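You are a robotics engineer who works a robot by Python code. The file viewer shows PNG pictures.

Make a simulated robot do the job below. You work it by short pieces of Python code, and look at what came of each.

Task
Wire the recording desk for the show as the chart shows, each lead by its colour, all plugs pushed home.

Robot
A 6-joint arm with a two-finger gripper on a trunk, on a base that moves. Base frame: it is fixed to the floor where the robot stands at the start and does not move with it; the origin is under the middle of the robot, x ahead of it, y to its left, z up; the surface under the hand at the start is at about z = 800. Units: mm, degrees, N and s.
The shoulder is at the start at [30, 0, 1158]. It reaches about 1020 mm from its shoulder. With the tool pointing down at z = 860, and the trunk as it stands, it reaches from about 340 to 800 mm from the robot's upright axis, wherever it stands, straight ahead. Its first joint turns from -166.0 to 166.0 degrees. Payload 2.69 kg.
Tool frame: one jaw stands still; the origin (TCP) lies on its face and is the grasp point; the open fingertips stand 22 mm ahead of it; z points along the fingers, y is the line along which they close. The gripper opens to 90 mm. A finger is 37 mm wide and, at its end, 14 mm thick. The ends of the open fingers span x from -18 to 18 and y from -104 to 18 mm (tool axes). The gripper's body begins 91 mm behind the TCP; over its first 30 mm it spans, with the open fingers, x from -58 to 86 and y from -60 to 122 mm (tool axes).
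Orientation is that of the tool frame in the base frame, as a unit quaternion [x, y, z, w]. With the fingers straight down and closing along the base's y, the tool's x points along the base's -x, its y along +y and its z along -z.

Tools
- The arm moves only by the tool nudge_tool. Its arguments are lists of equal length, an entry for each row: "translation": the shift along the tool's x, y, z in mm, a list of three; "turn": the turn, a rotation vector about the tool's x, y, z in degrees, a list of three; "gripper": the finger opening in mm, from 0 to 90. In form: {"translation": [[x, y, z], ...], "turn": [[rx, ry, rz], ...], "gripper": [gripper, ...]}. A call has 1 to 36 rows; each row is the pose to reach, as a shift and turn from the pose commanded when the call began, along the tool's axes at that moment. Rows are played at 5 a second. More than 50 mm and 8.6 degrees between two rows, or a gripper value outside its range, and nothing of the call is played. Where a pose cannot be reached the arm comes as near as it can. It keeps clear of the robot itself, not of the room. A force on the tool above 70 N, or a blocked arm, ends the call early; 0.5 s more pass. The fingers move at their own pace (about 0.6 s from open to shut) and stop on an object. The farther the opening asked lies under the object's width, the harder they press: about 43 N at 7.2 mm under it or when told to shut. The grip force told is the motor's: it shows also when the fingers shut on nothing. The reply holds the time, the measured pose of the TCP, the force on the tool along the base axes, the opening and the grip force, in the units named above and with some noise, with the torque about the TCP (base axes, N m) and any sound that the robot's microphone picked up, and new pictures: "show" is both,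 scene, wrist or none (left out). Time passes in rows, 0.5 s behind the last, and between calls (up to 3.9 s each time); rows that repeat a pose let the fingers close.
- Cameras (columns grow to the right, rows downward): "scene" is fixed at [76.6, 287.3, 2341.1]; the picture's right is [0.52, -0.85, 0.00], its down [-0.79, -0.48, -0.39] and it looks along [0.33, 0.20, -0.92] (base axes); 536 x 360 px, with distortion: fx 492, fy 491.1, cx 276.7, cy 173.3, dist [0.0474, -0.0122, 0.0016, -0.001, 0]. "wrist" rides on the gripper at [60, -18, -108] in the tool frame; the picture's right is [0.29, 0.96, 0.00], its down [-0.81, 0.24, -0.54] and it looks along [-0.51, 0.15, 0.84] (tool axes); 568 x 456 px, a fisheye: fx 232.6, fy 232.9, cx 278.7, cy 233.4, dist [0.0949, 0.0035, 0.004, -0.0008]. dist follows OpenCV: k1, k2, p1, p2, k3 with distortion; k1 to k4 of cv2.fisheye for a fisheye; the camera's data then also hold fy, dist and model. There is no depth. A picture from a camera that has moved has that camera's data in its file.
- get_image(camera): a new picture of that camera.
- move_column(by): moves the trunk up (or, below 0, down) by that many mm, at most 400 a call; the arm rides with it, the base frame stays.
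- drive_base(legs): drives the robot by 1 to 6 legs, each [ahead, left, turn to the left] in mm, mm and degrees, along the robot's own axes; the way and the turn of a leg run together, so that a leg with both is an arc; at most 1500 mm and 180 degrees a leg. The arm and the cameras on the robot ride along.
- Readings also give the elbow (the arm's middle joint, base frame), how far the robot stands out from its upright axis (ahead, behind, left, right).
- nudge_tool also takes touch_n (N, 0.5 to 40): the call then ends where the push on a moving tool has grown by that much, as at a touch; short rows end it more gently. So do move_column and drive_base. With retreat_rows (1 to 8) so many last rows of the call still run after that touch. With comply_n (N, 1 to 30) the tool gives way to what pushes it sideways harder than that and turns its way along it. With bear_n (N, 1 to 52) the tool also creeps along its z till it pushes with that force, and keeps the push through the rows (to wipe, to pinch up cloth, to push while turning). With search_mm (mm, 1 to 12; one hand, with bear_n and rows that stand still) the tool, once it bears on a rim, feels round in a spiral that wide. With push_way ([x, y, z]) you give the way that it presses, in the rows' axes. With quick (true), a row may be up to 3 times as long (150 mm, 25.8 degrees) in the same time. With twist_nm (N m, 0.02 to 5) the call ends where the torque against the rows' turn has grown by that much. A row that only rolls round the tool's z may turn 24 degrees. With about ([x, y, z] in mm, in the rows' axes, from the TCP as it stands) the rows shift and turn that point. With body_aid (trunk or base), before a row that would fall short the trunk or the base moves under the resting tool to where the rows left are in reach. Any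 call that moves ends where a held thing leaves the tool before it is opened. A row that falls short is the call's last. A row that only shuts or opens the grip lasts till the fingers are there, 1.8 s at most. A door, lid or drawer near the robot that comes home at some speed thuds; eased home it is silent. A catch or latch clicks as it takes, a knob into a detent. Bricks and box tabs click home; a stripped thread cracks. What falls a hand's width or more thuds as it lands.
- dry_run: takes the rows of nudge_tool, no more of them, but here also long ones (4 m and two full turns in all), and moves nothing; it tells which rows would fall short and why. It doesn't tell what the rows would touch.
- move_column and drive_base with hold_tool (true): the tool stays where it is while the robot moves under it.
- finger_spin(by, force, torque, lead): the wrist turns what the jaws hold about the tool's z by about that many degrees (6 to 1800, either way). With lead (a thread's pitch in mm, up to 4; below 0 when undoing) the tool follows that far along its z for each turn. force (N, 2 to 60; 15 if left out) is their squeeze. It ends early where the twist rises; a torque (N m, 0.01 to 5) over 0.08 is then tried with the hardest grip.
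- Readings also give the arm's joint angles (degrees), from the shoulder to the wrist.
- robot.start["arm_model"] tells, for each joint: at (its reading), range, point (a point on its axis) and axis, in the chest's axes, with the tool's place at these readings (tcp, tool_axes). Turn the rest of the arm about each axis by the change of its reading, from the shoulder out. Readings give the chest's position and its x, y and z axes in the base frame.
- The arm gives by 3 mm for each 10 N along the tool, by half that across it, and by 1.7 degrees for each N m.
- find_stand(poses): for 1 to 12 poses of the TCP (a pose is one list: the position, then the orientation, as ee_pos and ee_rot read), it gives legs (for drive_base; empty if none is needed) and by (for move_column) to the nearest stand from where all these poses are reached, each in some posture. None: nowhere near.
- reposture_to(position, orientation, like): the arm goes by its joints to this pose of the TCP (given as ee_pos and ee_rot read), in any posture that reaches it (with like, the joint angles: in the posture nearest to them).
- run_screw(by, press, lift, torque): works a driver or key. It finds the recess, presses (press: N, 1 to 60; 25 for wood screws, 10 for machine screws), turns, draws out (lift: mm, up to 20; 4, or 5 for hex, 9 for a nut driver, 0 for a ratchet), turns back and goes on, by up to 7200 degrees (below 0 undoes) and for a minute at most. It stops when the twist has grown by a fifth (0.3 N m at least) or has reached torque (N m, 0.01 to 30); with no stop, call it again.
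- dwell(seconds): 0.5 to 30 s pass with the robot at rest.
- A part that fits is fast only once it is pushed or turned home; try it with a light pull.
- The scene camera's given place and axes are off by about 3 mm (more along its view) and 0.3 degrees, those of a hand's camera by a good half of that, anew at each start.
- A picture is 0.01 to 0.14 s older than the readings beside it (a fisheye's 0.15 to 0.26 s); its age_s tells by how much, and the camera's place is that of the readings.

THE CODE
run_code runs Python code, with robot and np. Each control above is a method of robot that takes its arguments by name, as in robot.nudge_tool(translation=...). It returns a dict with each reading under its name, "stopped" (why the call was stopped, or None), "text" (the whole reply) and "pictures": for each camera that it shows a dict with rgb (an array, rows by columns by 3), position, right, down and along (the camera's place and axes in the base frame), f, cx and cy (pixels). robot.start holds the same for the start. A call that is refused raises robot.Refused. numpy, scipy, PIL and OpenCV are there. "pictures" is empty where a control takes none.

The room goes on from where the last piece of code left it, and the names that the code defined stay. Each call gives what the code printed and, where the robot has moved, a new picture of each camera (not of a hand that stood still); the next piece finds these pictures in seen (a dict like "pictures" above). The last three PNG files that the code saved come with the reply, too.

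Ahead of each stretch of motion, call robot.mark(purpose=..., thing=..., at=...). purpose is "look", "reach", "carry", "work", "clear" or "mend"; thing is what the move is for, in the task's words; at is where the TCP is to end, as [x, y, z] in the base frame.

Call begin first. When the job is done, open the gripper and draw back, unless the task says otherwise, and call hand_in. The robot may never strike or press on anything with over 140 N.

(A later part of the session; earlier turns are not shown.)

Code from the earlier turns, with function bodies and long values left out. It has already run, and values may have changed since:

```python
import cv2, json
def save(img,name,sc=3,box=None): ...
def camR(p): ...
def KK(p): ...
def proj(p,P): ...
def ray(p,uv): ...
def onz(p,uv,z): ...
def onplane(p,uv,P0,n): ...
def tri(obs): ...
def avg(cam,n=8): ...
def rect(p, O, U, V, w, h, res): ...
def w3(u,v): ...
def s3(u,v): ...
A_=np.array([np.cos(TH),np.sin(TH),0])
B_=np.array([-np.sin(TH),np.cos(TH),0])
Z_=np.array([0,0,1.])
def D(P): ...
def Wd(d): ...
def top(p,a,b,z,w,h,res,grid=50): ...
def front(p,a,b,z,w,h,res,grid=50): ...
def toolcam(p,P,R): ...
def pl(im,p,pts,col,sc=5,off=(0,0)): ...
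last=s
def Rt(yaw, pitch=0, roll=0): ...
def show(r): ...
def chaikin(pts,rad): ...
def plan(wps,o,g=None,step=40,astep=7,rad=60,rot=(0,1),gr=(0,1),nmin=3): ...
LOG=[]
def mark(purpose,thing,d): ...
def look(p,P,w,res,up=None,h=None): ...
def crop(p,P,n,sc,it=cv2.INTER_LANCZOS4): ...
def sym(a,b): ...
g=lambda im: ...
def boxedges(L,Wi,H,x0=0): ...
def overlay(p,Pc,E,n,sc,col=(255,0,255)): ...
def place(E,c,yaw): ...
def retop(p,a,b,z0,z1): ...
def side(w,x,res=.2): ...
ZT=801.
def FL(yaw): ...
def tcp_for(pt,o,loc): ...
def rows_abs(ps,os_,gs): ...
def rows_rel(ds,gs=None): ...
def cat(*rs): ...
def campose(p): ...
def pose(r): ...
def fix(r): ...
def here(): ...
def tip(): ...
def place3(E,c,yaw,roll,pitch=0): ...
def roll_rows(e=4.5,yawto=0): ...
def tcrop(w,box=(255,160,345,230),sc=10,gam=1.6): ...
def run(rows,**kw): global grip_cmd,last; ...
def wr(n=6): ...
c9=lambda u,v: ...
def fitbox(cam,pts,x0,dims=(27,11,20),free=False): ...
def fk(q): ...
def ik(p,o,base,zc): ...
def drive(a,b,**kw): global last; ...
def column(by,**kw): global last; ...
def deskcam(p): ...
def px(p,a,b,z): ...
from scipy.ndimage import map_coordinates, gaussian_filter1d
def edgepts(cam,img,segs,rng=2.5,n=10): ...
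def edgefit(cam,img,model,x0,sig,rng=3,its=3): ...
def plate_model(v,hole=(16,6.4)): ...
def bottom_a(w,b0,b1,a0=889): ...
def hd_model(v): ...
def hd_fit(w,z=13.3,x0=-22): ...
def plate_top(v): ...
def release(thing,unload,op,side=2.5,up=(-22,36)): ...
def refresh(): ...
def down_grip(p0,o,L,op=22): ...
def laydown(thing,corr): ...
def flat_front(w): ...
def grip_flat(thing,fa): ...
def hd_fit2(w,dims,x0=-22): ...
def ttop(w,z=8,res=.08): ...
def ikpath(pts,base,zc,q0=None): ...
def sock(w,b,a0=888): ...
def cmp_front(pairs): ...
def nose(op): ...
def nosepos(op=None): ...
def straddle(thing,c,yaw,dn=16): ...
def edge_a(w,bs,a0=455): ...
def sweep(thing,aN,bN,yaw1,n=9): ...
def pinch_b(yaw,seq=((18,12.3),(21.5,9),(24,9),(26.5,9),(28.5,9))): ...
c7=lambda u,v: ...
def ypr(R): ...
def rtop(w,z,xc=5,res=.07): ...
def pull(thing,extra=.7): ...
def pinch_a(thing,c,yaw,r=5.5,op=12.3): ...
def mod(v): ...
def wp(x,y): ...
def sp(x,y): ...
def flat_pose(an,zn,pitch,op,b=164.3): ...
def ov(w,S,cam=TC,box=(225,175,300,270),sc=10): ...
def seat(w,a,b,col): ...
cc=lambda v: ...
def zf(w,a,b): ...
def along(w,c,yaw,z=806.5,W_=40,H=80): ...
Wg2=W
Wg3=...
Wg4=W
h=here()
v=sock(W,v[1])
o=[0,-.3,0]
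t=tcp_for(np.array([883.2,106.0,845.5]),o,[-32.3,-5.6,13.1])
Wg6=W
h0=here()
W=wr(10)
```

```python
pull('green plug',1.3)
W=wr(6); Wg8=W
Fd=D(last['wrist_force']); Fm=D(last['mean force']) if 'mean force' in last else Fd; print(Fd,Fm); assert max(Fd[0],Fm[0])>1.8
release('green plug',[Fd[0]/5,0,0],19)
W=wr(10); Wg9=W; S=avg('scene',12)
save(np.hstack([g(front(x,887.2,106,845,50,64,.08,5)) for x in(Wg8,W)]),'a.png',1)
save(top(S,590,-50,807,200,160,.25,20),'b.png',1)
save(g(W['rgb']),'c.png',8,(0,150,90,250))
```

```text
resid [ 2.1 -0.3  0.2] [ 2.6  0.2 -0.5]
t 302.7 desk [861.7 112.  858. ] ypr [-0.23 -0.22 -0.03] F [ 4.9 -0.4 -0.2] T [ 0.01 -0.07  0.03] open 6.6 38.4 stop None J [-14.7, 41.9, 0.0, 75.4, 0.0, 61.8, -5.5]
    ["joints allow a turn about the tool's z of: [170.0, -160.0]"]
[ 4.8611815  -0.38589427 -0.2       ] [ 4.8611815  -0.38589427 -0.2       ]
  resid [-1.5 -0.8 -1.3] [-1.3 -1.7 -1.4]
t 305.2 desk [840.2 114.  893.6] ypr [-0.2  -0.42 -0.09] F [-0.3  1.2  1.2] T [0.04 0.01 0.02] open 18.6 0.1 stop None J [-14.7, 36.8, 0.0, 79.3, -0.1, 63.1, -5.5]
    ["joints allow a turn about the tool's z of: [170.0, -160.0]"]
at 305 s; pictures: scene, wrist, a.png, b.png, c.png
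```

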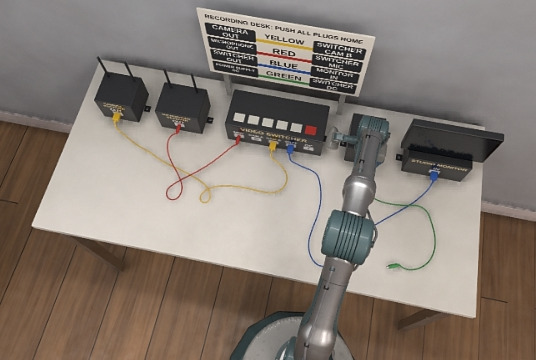

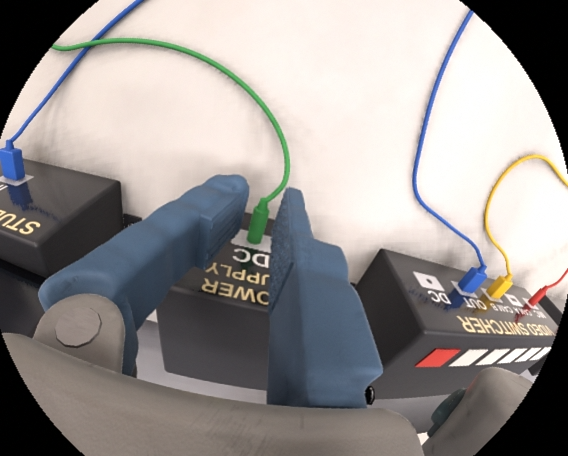

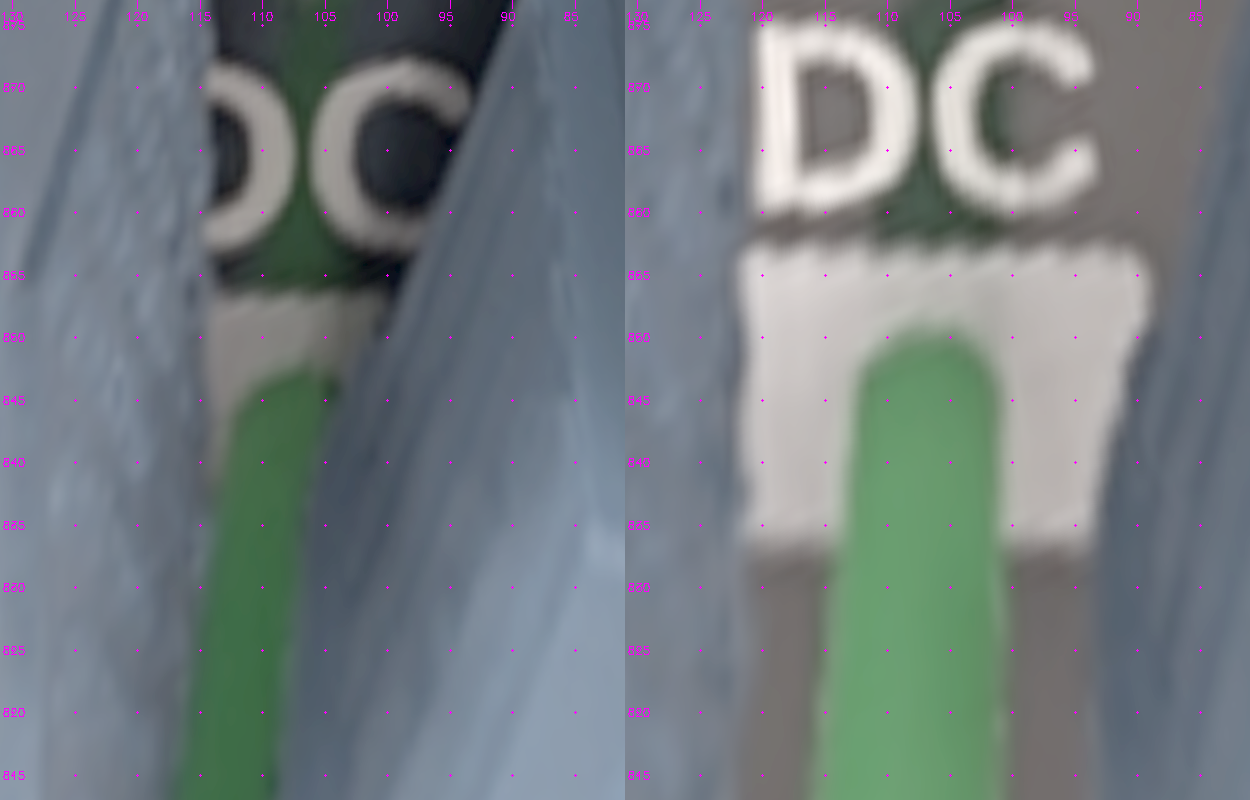

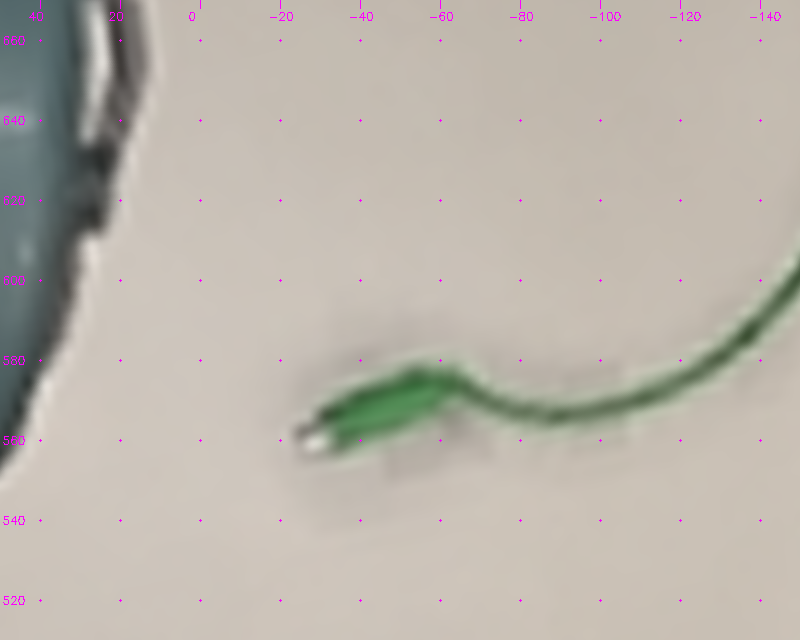

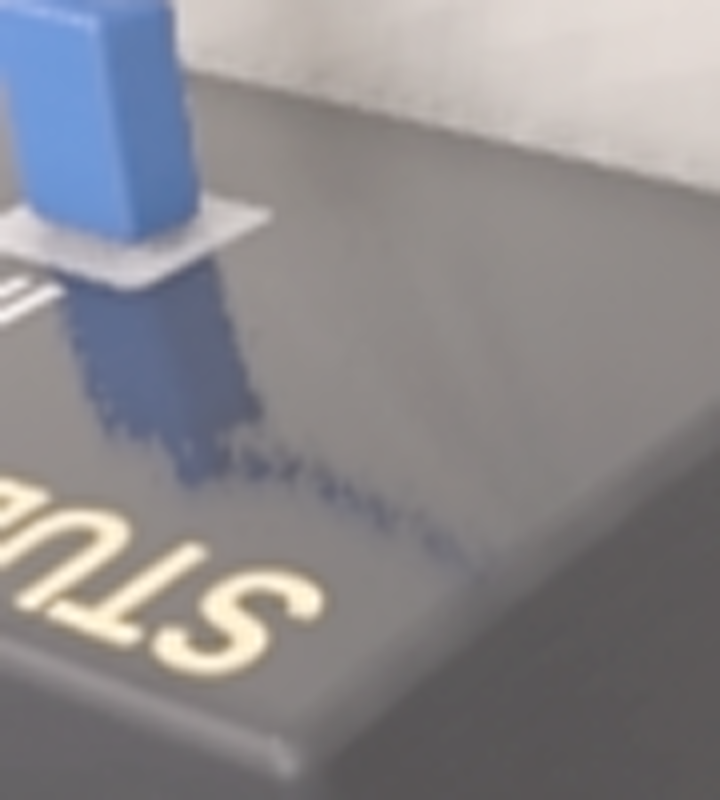

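```python
W=wr(20)
save(np.hstack([g(front(W,887.4,-134,845,60,50,.08,5)),g(front(W,887.6,346.5,845,60,50,.08,5))]),'a.png',1)
def seat2(w,a,b,col,sg):
    q=dict(w); q['rgb']=((w['rgb']/255.)**2.2).astype(np.float32)
    im=rect(q,Wd([a,b,843]),-sg*B_,-Z_,60,6,.1).mean(0); x=(np.arange(600)+.5)*.1
    gl=np.gradient(gaussian_filter1d(im.mean(1),6)); gc=np.gradient(gaussian_filter1d(im@np.array(col),6))
    return x[gl[:250].argmax()],x[gc[:350].argmax()]
print(seat2(W,887.4,-134,[-1,0,1],1),seat2(W,887.6,346.5,[-1,0,1],-1))
```

```text
(np.float64(18.25), np.float64(34.15)) (np.float64(21.25), np.float64(34.95))
at 305 s; pictures: a.png
```

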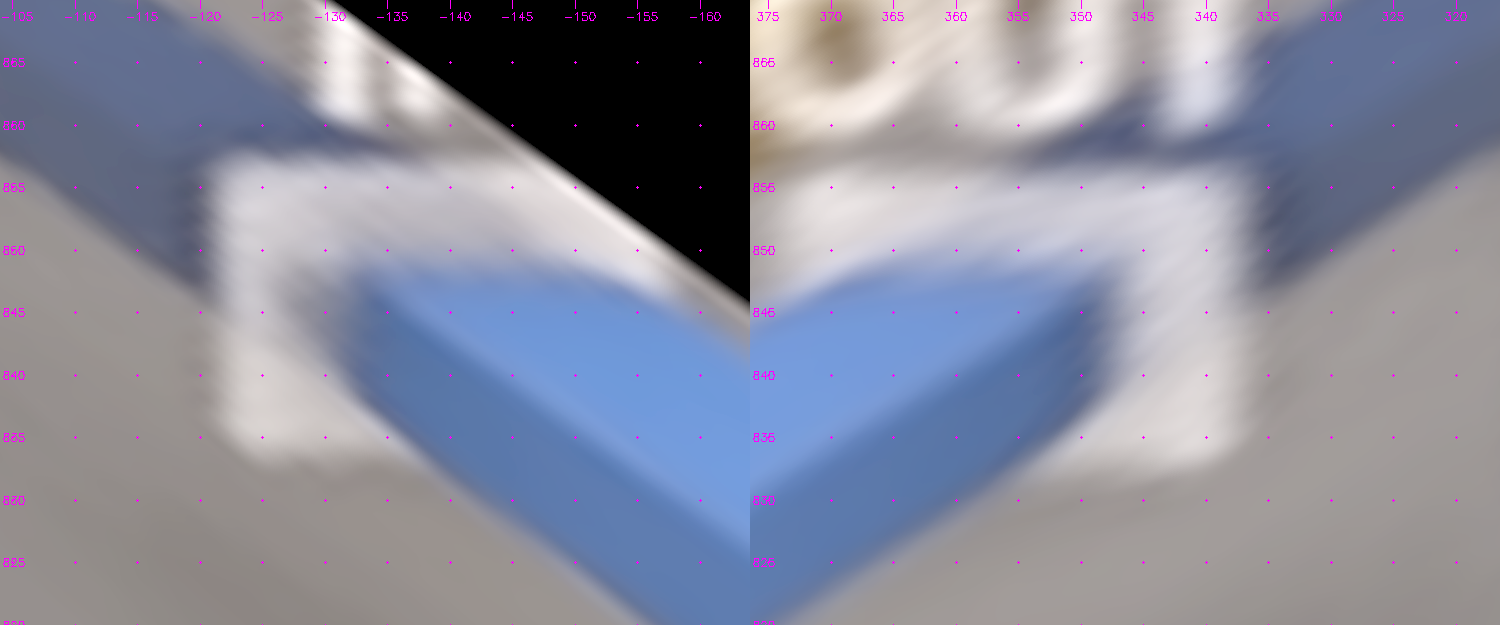

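```python
def prof(w,a,b,sg,z=842.5):
    q=dict(w); q['rgb']=((w['rgb']/255.)**2.2).astype(np.float32)
    im=rect(q,Wd([a,b,z]),-sg*B_,-Z_,60,3,1.).mean(0); return (im*100).round(0).astype(int)
p1=prof(W,887.4,-134,1); p2=prof(W,887.6,346.5,-1)
print('R',p1[12:40,0]); print('R',p2[15:43,0]); print('B-R',(p1[:,2]-p1[:,0])[12:40]); print('B-R',(p2[:,2]-p2[:,0])[15:43])
def sidev(w,b,sg): 
    im=g(rect(w,Wd([868,b,845]),A_,-Z_,60,40,.1)).copy()
    for a in range(840,898,5): cv2.line(im,(int((a-838)*10),0),(int((a-838)*10),400),(255,0,255),1); cv2.putText(im,str(a),(int((a-838)*10),12),0,.38,(255,0,255))
    return im
save(np.vstack([sidev(W,-122.9,1),sidev(W,336.3,-1)]),'a.png',1.2)
```

```text
R [14 14 13 13 15 23 34 42 43 38 31 25 18 12  7  4  3  2  2  1  1  1  2  2  3  4  4  4]
R [16 15 15 16 20 27 36 43 46 46 44 41 38 31 23 13  6  2  1  1  1  1  2  2  3  4  4  4]
B-R [-3 -3 -3 -3 -3 -4 -5 -5 -4 -3 -1 -1  2  4  6  8  9 11 12 14 16 18 20 25 30 35 40 44]
B-R [-3 -2 -2 -2 -2 -3 -3 -3 -3 -1  0  2  4  8  9 10  9 10 10 11 13 15 18 22 26 31 36 40]
at 305 s; pictures: a.png
```

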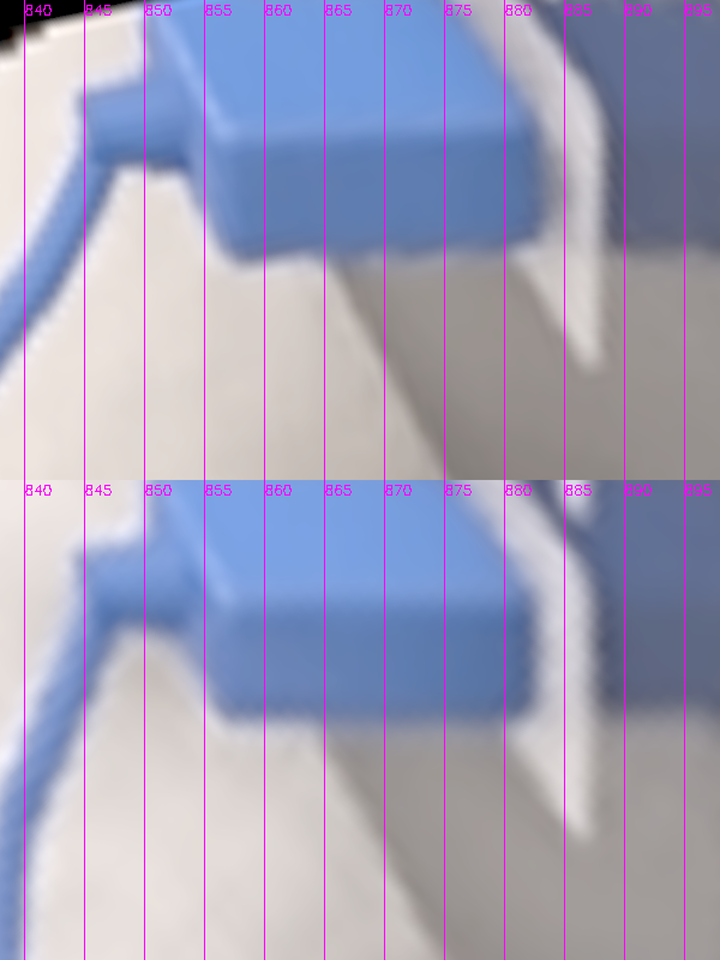

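```python
yaw=112.5; F,L=FL(yaw); c=np.array([549.3,-25.3,ZT])-F*22; o=[yaw,0,15]
t=tcp_for(c+L*11.5+Z_*22,o,[0,0,22]); print(t,ik(t-[0,0,22],o,(177,188),960),ik(t-[0,0,22],[yaw,0,28.5],(177,188),960))
mark('reach','green plug',t-[0,0,22])
run(plan([[795,100,925],[570,-35,900],t+[0,0,20],t],o,19,step=40,rad=60,rot=(.15,.93)))
W=wr(8); Wg10=W
save(np.hstack([g(top(W,555,-42,806.5,80,80,.1,5)),along(W,c,yaw)]),'a.png',1); print(tip(),c)
```

```text
[552.35500849 -47.84720246 844.25036818] (array([   6.,   22.,  119.,  -15.,   49., -128.]), np.float64(0.0)) (array([   2.,   28.,  114.,  -22.,   62., -119.]), np.float64(0.0))
  resid [ 0.6  0.8 -0.4] [ 0.4 -0.7  1.3]
t 310.6 desk [552.5 -47.8 844.4] ypr [112.61  -0.05  14.88] F [0.6 0.4 0.3] T [0.   0.03 0.  ] open 18.6 0.1 stop None J [6.3, 18.9, 0.0, 119.8, -14.3, 51.8, -129.5]
    ["joints allow a turn about the tool's z of: [300.0, -40.0]"]
[547.30285099 -49.98570383 823.16129769] [557.71903551 -45.62534972 801.        ]
at 311 s; pictures: scene, wrist, a.png
```

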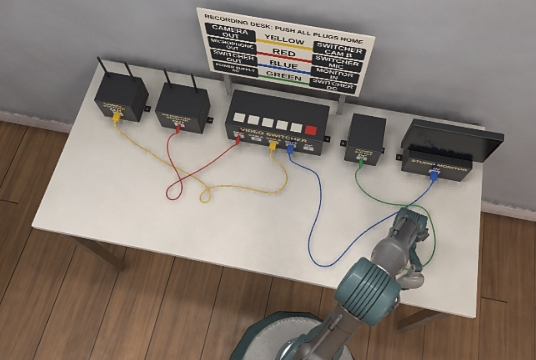

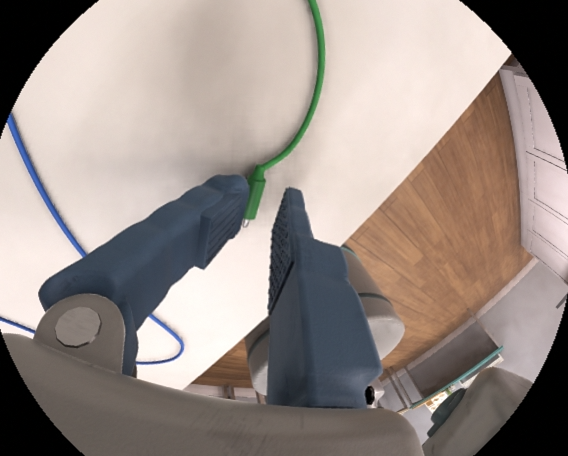

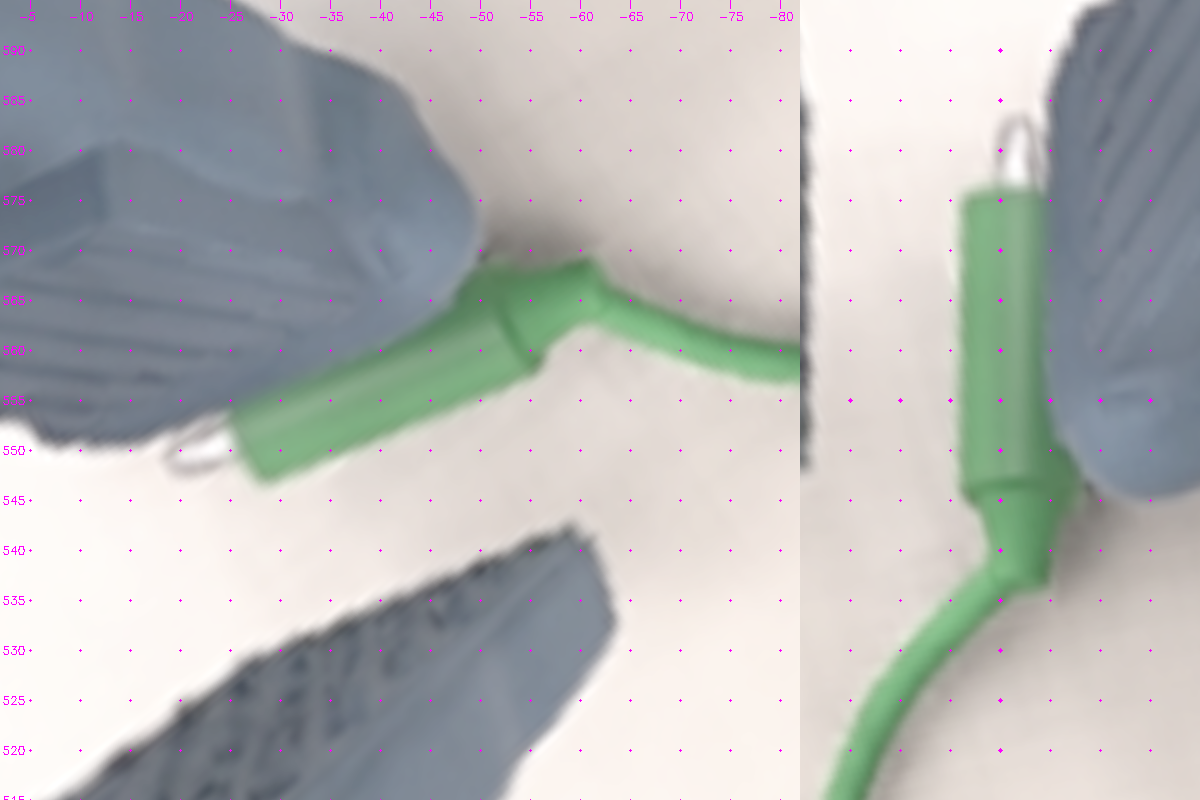

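```python
c2=c-L*2.0-F*1.8
pinch_a('green plug',c2,yaw)
W=wr(6); Wg11=W
if tip()[2]<ZT+1.5:
    pinch_b(yaw)
    W=wr(6); Wg12=W
save(np.hstack([rtop(x,13.1,-5) for x in(Wg11,Wg2,W,Wg3)]),'a.png',1)
```

```text
t 314.0 desk [554.4 -47.6 820.9] ypr [112.43  -0.32  15.38] F [ 0.   1.2 -0.1] T [-0.   -0.03 -0.01] open 12.4 0.1 stop stopped in row 14: the force on the tool changed by as much as was asked; the commanded pose now lies on the row's line, as far along as the tool got J [6.1, 21.9, 0.0, 119.8, -14.9, 49.5, -128.1]
    ["joints allow a turn about the tool's z of: [300.0, -40.0]", "stopped in row 14: the force on the tool changed by as much as was asked; the commanded pose now lies on the row's line, as far along as the tool got"]
nose [570.8443828  -40.81704052 808.56747825] tip [548.97076879 -49.75915828 799.63946467]
  resid [ 2.9 -0.7  1.7] [ 3.  -0.4  1.4]
t 315.4 desk [559.7 -45.9 820.2] ypr [112.39   0.02  28.29] F [-0.4  0.4  0.8] T [ 0.04  0.01 -0.01] open 9.2 0.2 stop None J [1.2, 27.6, 0.0, 113.9, -22.0, 61.1, -119.3]
    ["joints allow a turn about the tool's z of: [290.0, -50.0]"]
nose [570.91619533 -41.32018926 806.65057023] tip [550.07319609 -49.91327659 800.84886028]
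at 315 s; pictures: scene, wrist, a.png
```

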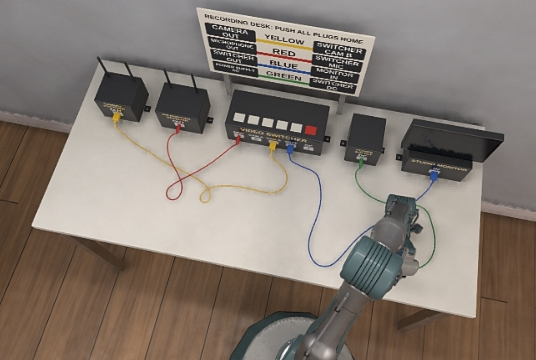

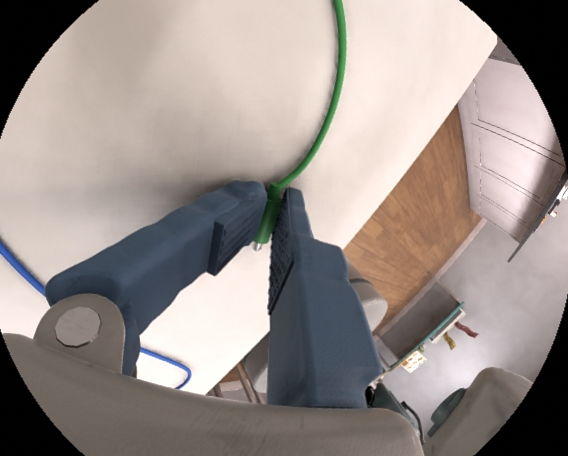

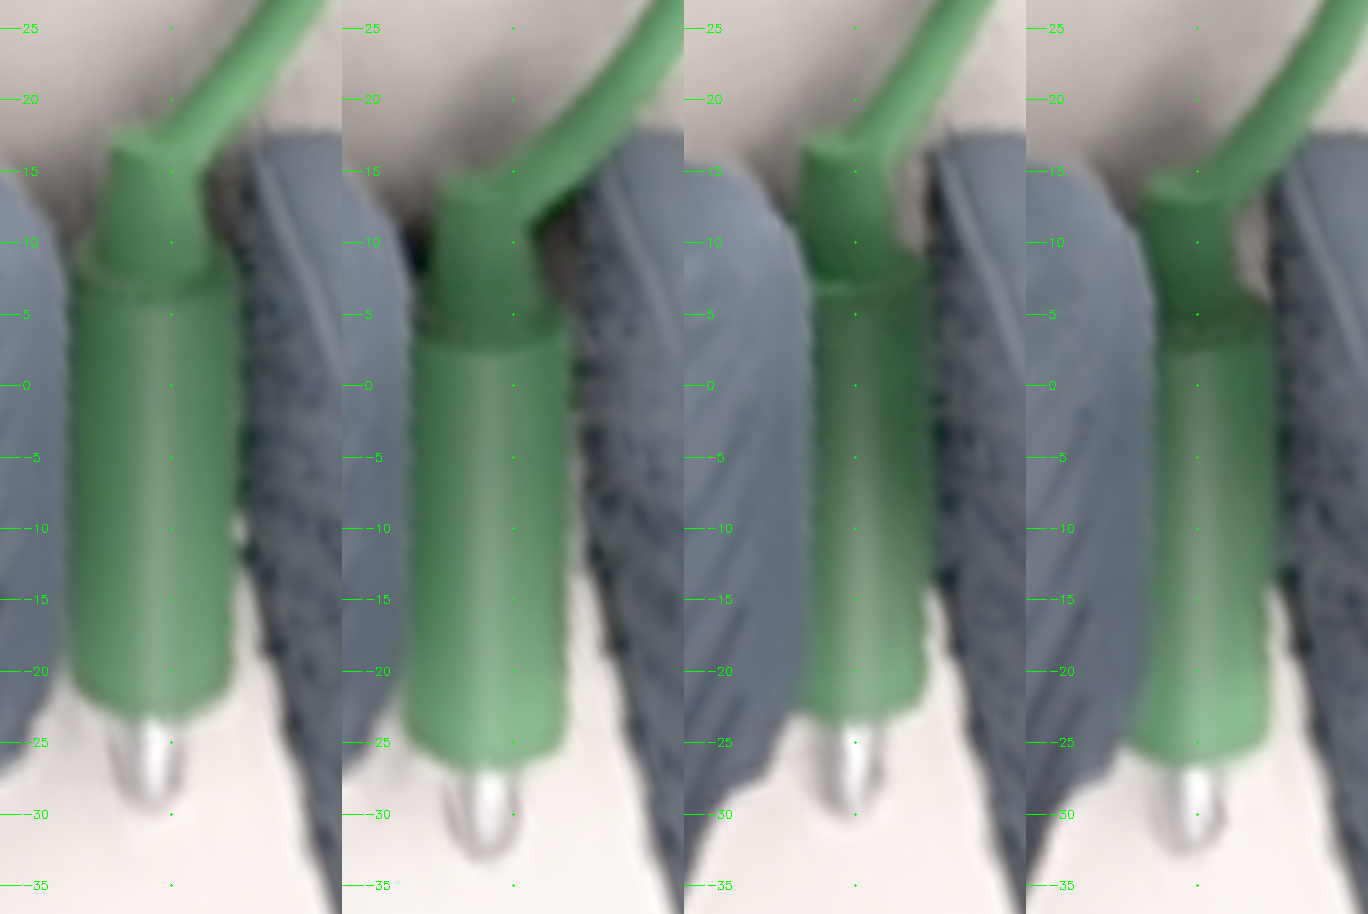

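```python
d=-F*2.6
run(rows_rel([d*.6+[0,0,.3],d+[0,0,.2],d,d],[9,9,1.5,1.5]))
W=wr(8); Wg13=W
save(np.hstack([rtop(x,13.1,-5) for x in(Wg12,W,Wg4)]),'a.png',1)
```

```text
resid [ 1.2  0.9 -0. ] [ 0.7 -0.7  0.4]
t 316.8 desk [561.  -48.3 820.3] ypr [112.3    0.21  28.25] F [-0.6 -0.5  0. ] T [ 0.01  0.07 -0.01] open 6.4 42.6 stop None J [1.2, 27.9, 0.0, 113.7, -22.4, 61.0, -119.0]
    ["joints allow a turn about the tool's z of: [290.0, -50.0]"]
at 317 s; pictures: scene, wrist, a.png
```

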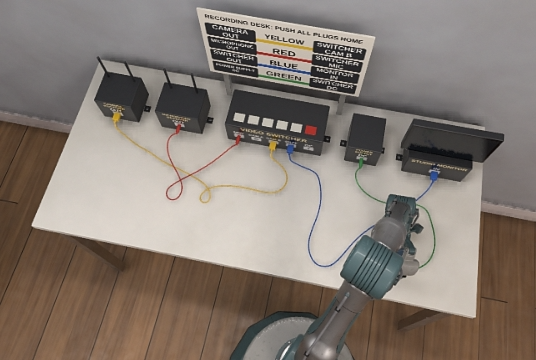

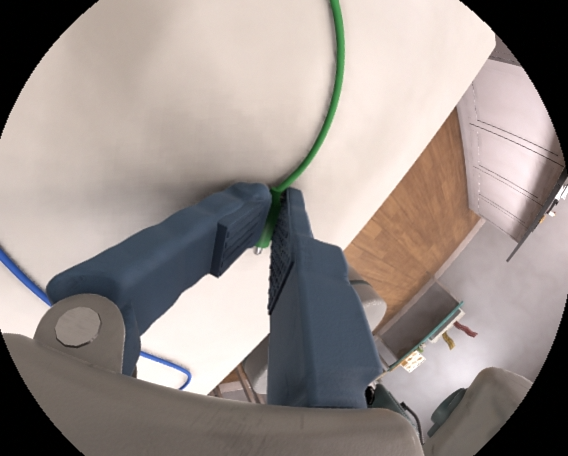

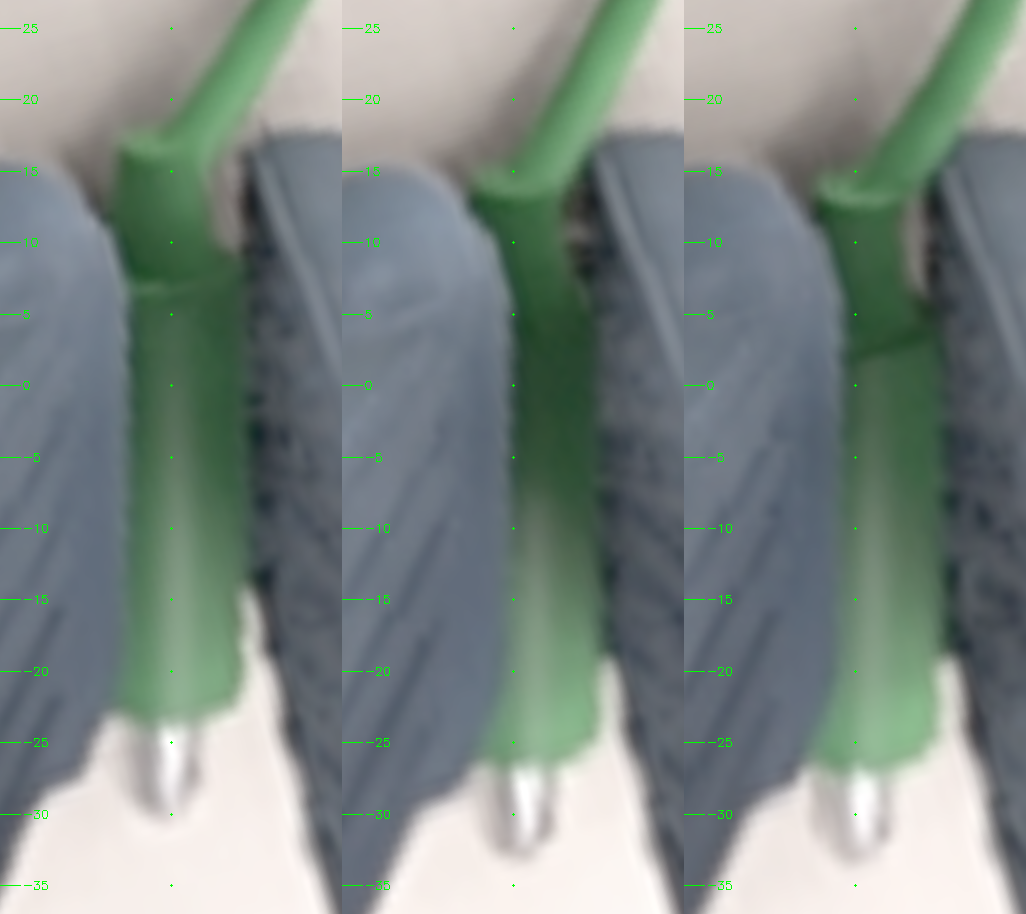

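```python
mark('carry','green plug',[863,291.5,858.5])
h=here()
run(plan([h+[0,5,50],[670,160,880],[785,291,868],[815,291,859.5]],[0,-.5,0],1.5,step=33,rad=45,rot=(.08,.9)))
W=wr(8); Wg14=W
v=sock(W,285.7); v=sock(W,v[1])
save(np.hstack([g(front(W,v[0],286,850,80,64,.07,5)),rtop(W,13.1,-5)]),'a.png',1)
```

```text
resid [ 0.   0.9 -1.1] [-1.2 -0.1 -0.2]
t 322.5 desk [814.8 291.1 859.3] ypr [ 0.12 -0.49 -0.03] F [-0.8  0.2 -0.4] T [-0.01  0.01  0.  ] open 5.5 43.2 stop None J [-31.2, 36.5, 0.0, 85.4, -0.2, 57.5, 10.6]
    ["joints allow a turn about the tool's z of: [160.0, -180.0]"]
bottom (array([890.08032959, 890.08687015]), np.float64(0.38224400508975265))
plate [888.08 285.41 846.27  34.98  22.94] 0.11
bottom (array([890.24392326, 890.01139514]), np.float64(0.4766345489271255))
plate [888.13 285.42 846.21  34.99  22.93] 0.09
at 323 s; pictures: scene, wrist, a.png
```

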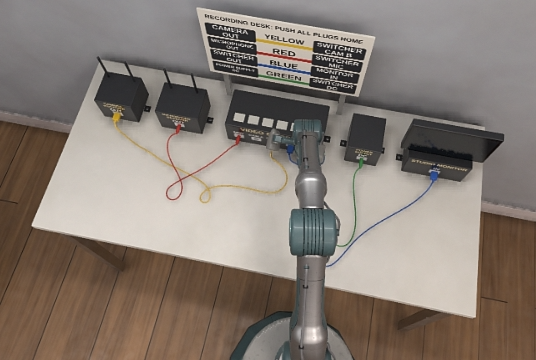

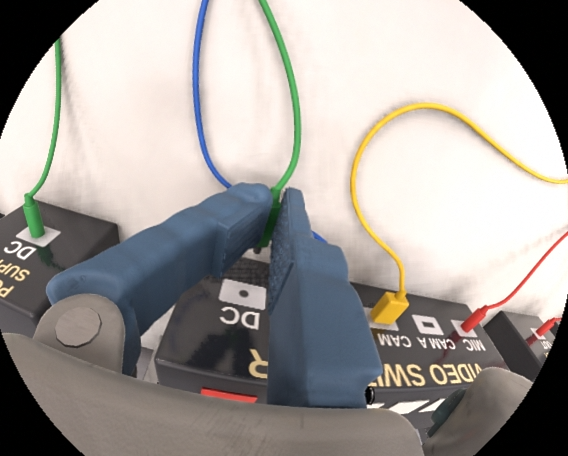

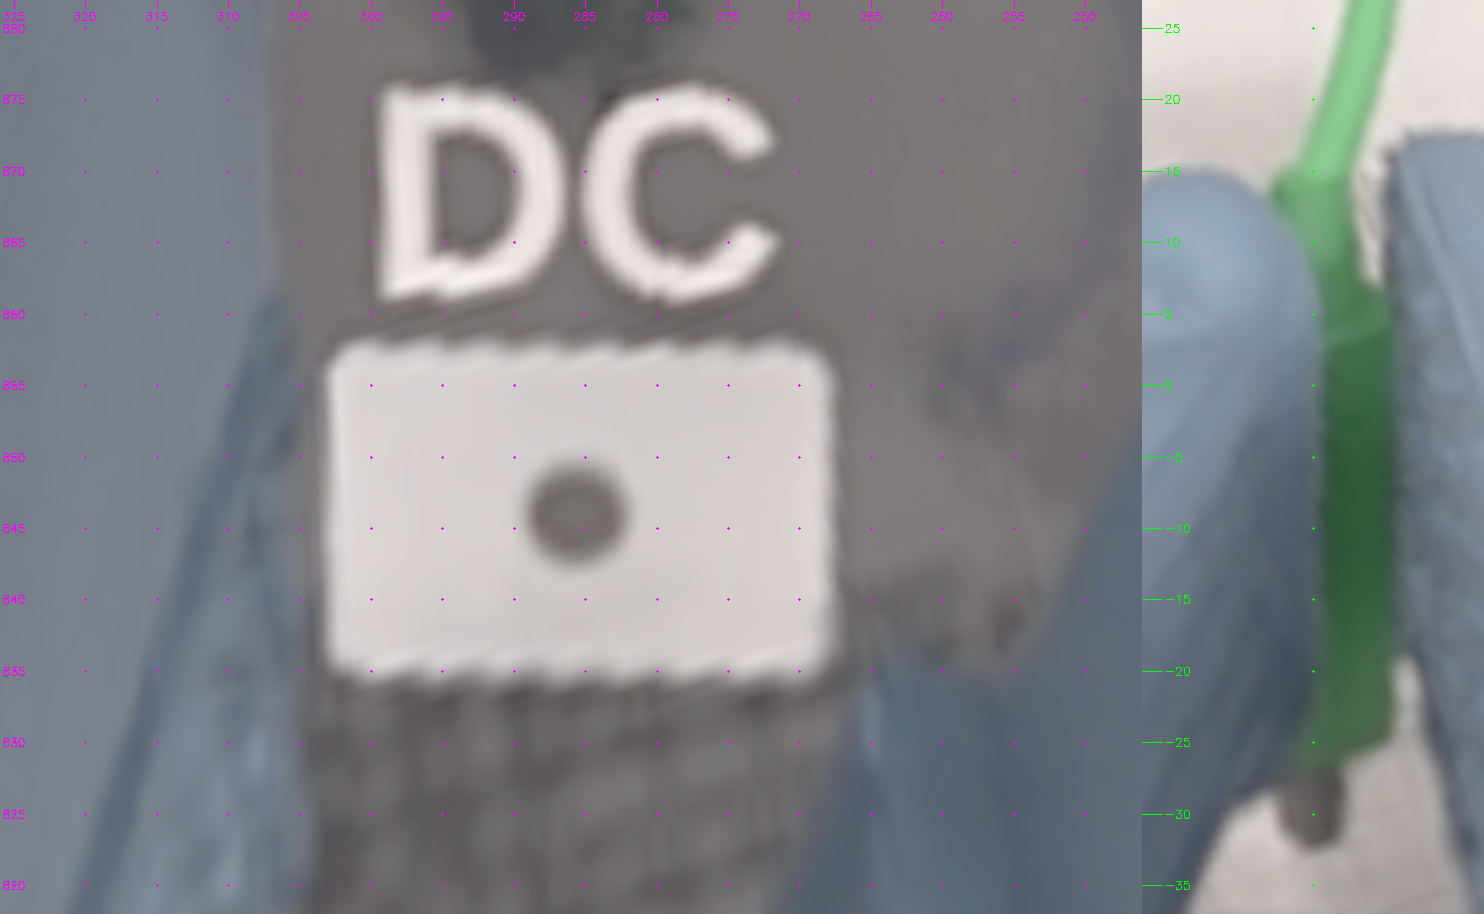

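```python
def zplug(op):
    d=np.linalg.norm(nose(6.7)[1:]-[-5.5,13.1]); n=nose(op); return n[2]+np.sqrt(d*d-(n[1]+5.5)**2)
zp=zplug(5.5); print(zp,nose(5.5))
o=[0,-.5,0]; t=tcp_for(np.array([884.0,285.8,845.3]),o,[-32.4,-5.5,zp]); print(t)
run(plan([t],o,1.5,step=12))
W=wr(10); Wg15=W
save(np.hstack([g(front(W,887.8,285.7,845,40,50,.06,2)),g(front(Wg6,887.2,106,845,40,50,.06,2))]),'a.png',1)
```

```text
13.93904383647919 [  0.         -13.25692978   4.98052212]
[851.47959413 291.3        858.95577333]
  resid [ 1.5 -0.8 -0. ] [-1.1 -1.2 -0.5]
t 324.2 desk [851.6 291.  858.9] ypr [ 0.14 -0.46 -0.04] F [ 1.  -0.7 -1. ] T [0.01 0.01 0.01] open 5.5 42.2 stop None J [-30.5, 41.3, 0.0, 76.5, -0.2, 61.6, 10.0]
    ["joints allow a turn about the tool's z of: [160.0, -180.0]"]
at 324 s; pictures: scene, wrist, a.png
```

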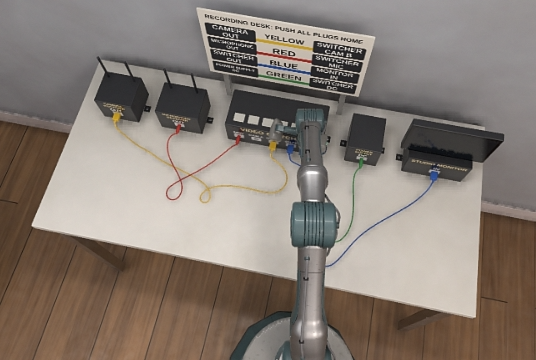

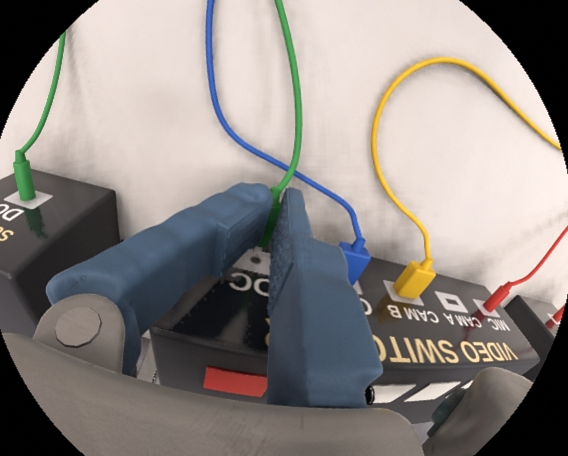

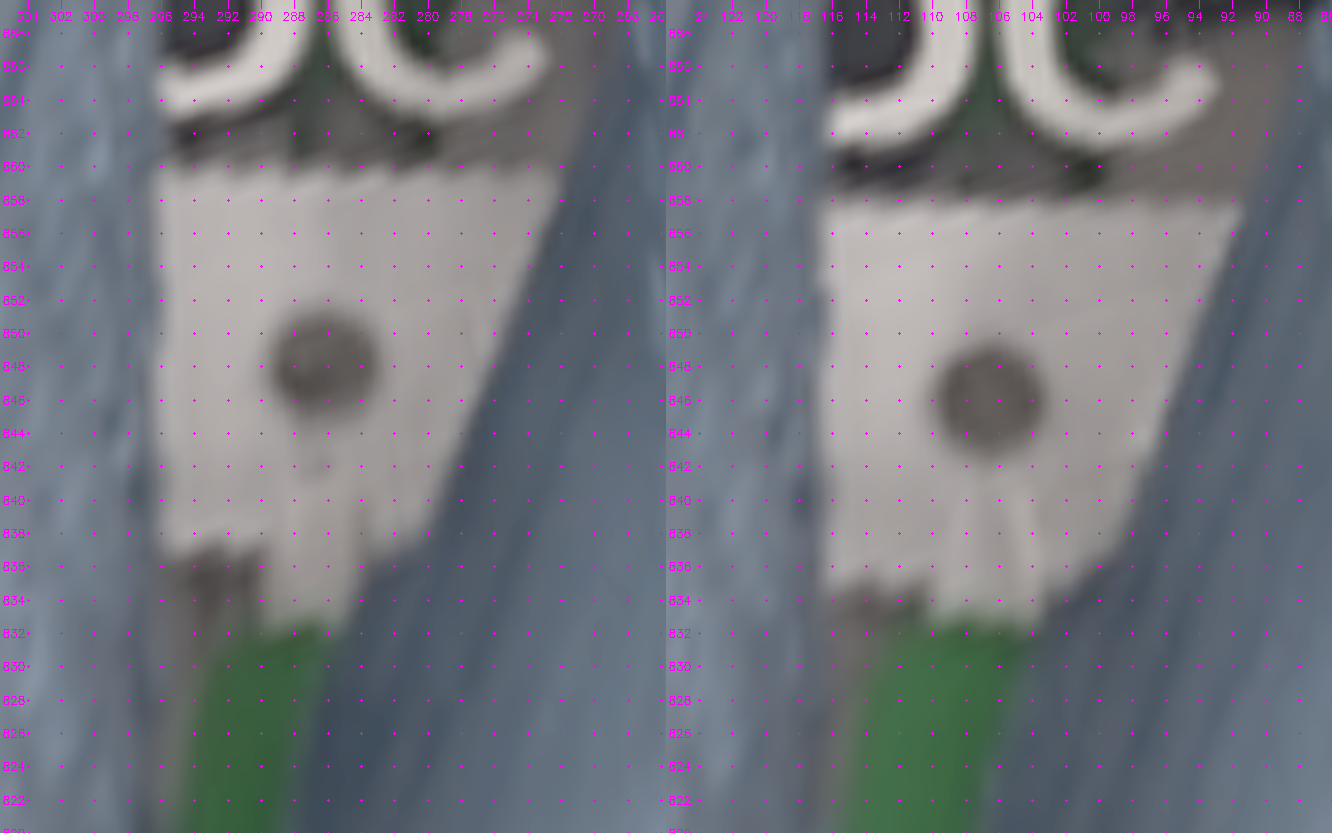

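```python
mark('work','green plug',here()+[13.5,.6,.5])
h0=here()
run(rows_rel([[1,.5,.4]]+[[d,.6,.5] for d in np.arange(2.3,19,1.3)]),touch_n=8)
print(here()-h0)
if here()[0]-h0[0]>7 and 'snap' not in last['text']:
    run(rows_rel([[d,0,0] for d in np.arange(1.2,12.1,1.2)]),touch_n=19)
print(here()-h0)
W=wr(10); Wg16=W
save(np.hstack([g(front(W,887.8,286,845,50,64,.07,2)),rtop(W,13.9,-5)]),'a.png',1)
```

```text
t 326.7 desk [858.4 291.8 858.3] ypr [ 0.25 -0.65 -0.09] F [-1.7 -0.6  0.6] T [-0.02  0.07 -0.04] open 4.7 42.5 stop stopped in row 10: the force on the tool changed by as much as was asked; the commanded pose now lies on the row's line, as far along as the tool got J [-30.5, 42.5, 0.0, 74.3, -0.3, 62.6, 10.0]
    ["joints allow a turn about the tool's z of: [160.0, -180.0]", "stopped in row 10: the force on the tool changed by as much as was asked; the commanded pose now lies on the row's line, as far along as the tool got"]
[ 6.78988449  0.8878528  -0.58770126]
[ 6.78988449  0.8878528  -0.58770126]
at 327 s; pictures: scene, wrist, a.png
```

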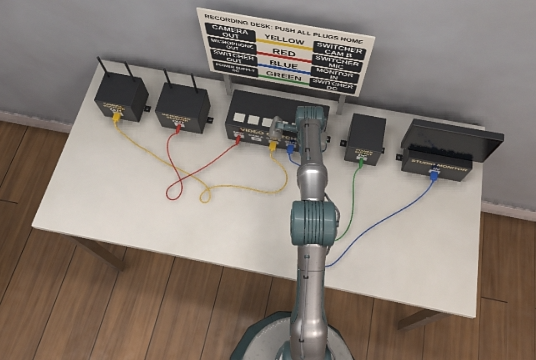

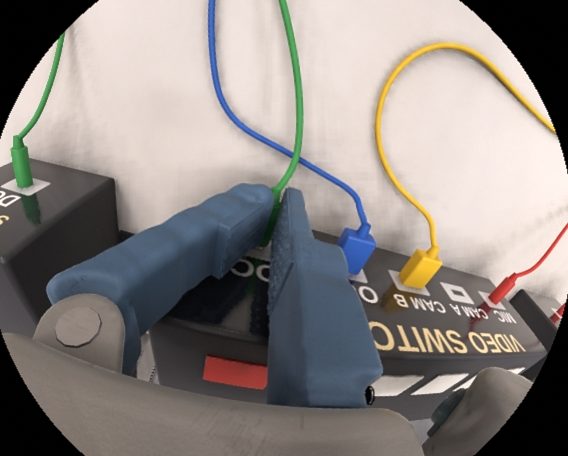

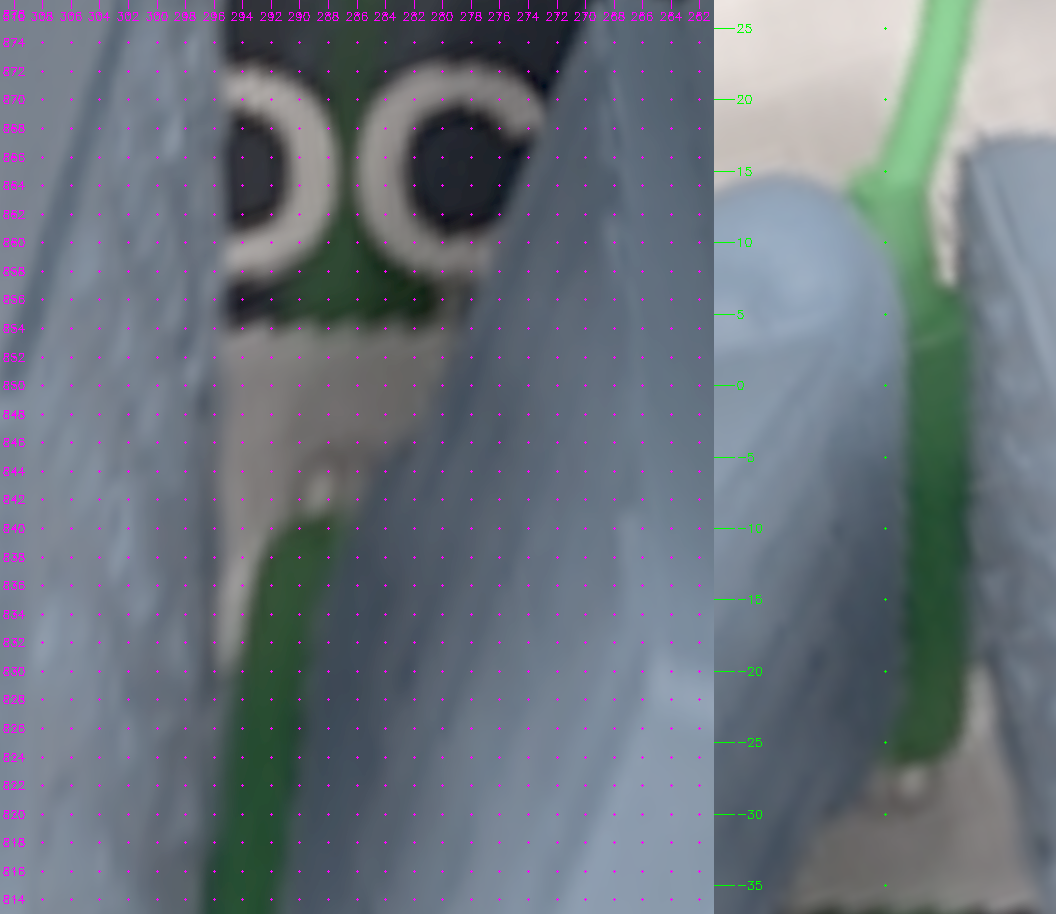

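```python
run(rows_rel([[d,0,0] for d in np.arange(1.2,12.1,1.2)]),touch_n=18)
print(here()-h0)
W=wr(10); Wg17=W
save(np.hstack([g(front(W,887.8,286,845,50,64,.07,2)),rtop(W,13.9,-5)]),'a.png',1)
```

```text
t 329.4 desk [865.3 292.8 858.8] ypr [ 0.11 -0.26 -0.01] F [-0.7  2.3 -0.4] T [ 0.01 -0.    0.04] open 0.0 33.0 stop stopped in row 10: the force on the tool changed by as much as was asked; the commanded pose now lies on the row's line, as far along as the tool got J [-30.4, 43.6, 0.0, 72.4, 0.0, 63.7, 10.0]
    ["joints allow a turn about the tool's z of: [160.0, -180.0]", 'heard: snap', "stopped in row 10: the force on the tool changed by as much as was asked; the commanded pose now lies on the row's line, as far along as the tool got"]
[13.71467981  1.86408021 -0.08368179]
at 329 s; pictures: scene, wrist, a.png
```

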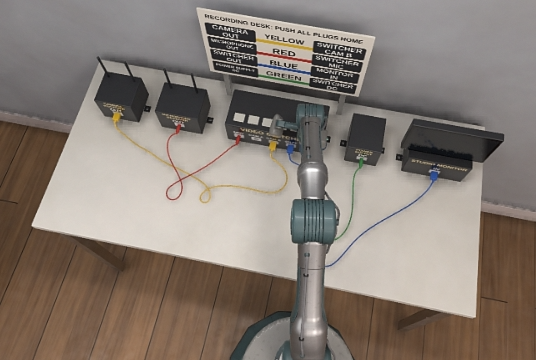

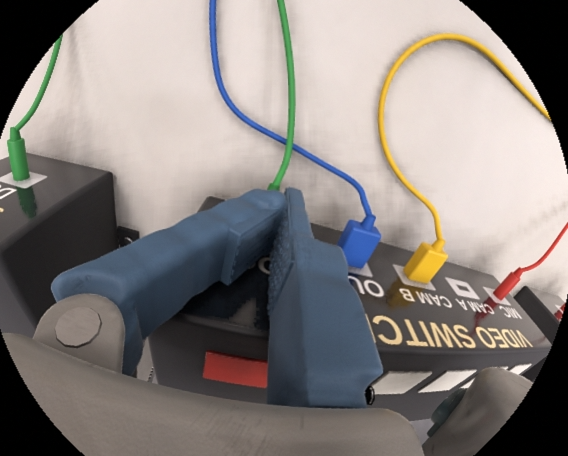

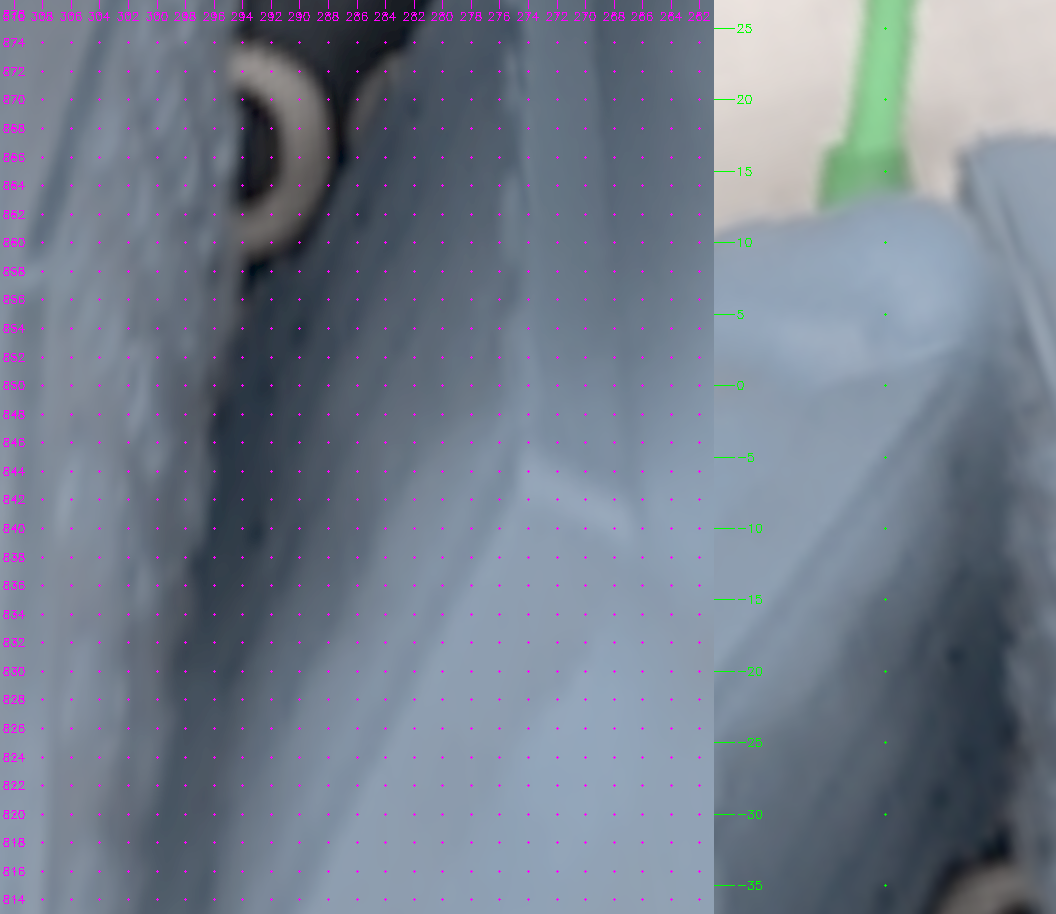

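```python
mark('reach','green plug',here()+[-2.5,-.6,-6])
run(rows_rel([[0,0,.5],[0,0,.5],[-1,0,-1.5],[-2.2,0,-4.5],[-2.5,0,-6]],[15]*5),touch_n=5)
W=wr(10); Wg18=W
save(np.hstack([g(front(W,887.8,286,845,50,64,.07,2)),rtop(W,7.5,-5)]),'a.png',1)
```

```text
t 330.3 desk [864.5 292.1 858.9] ypr [ 0.14 -0.67  0.09] F [-0.1  0.4  0.6] T [ 0.01 -0.   -0.02] open 15.0 0.1 stop stopped in row 1: the force on the tool changed by as much as was asked; the commanded pose now lies on the row's line, as far along as the tool got J [-30.4, 43.3, 0.0, 72.9, 0.0, 63.0, 9.9]
    ["joints allow a turn about the tool's z of: [160.0, -180.0]", "stopped in row 1: the force on the tool changed by as much as was asked; the commanded pose now lies on the row's line, as far along as the tool got"]
at 330 s; pictures: scene, wrist, a.png
```

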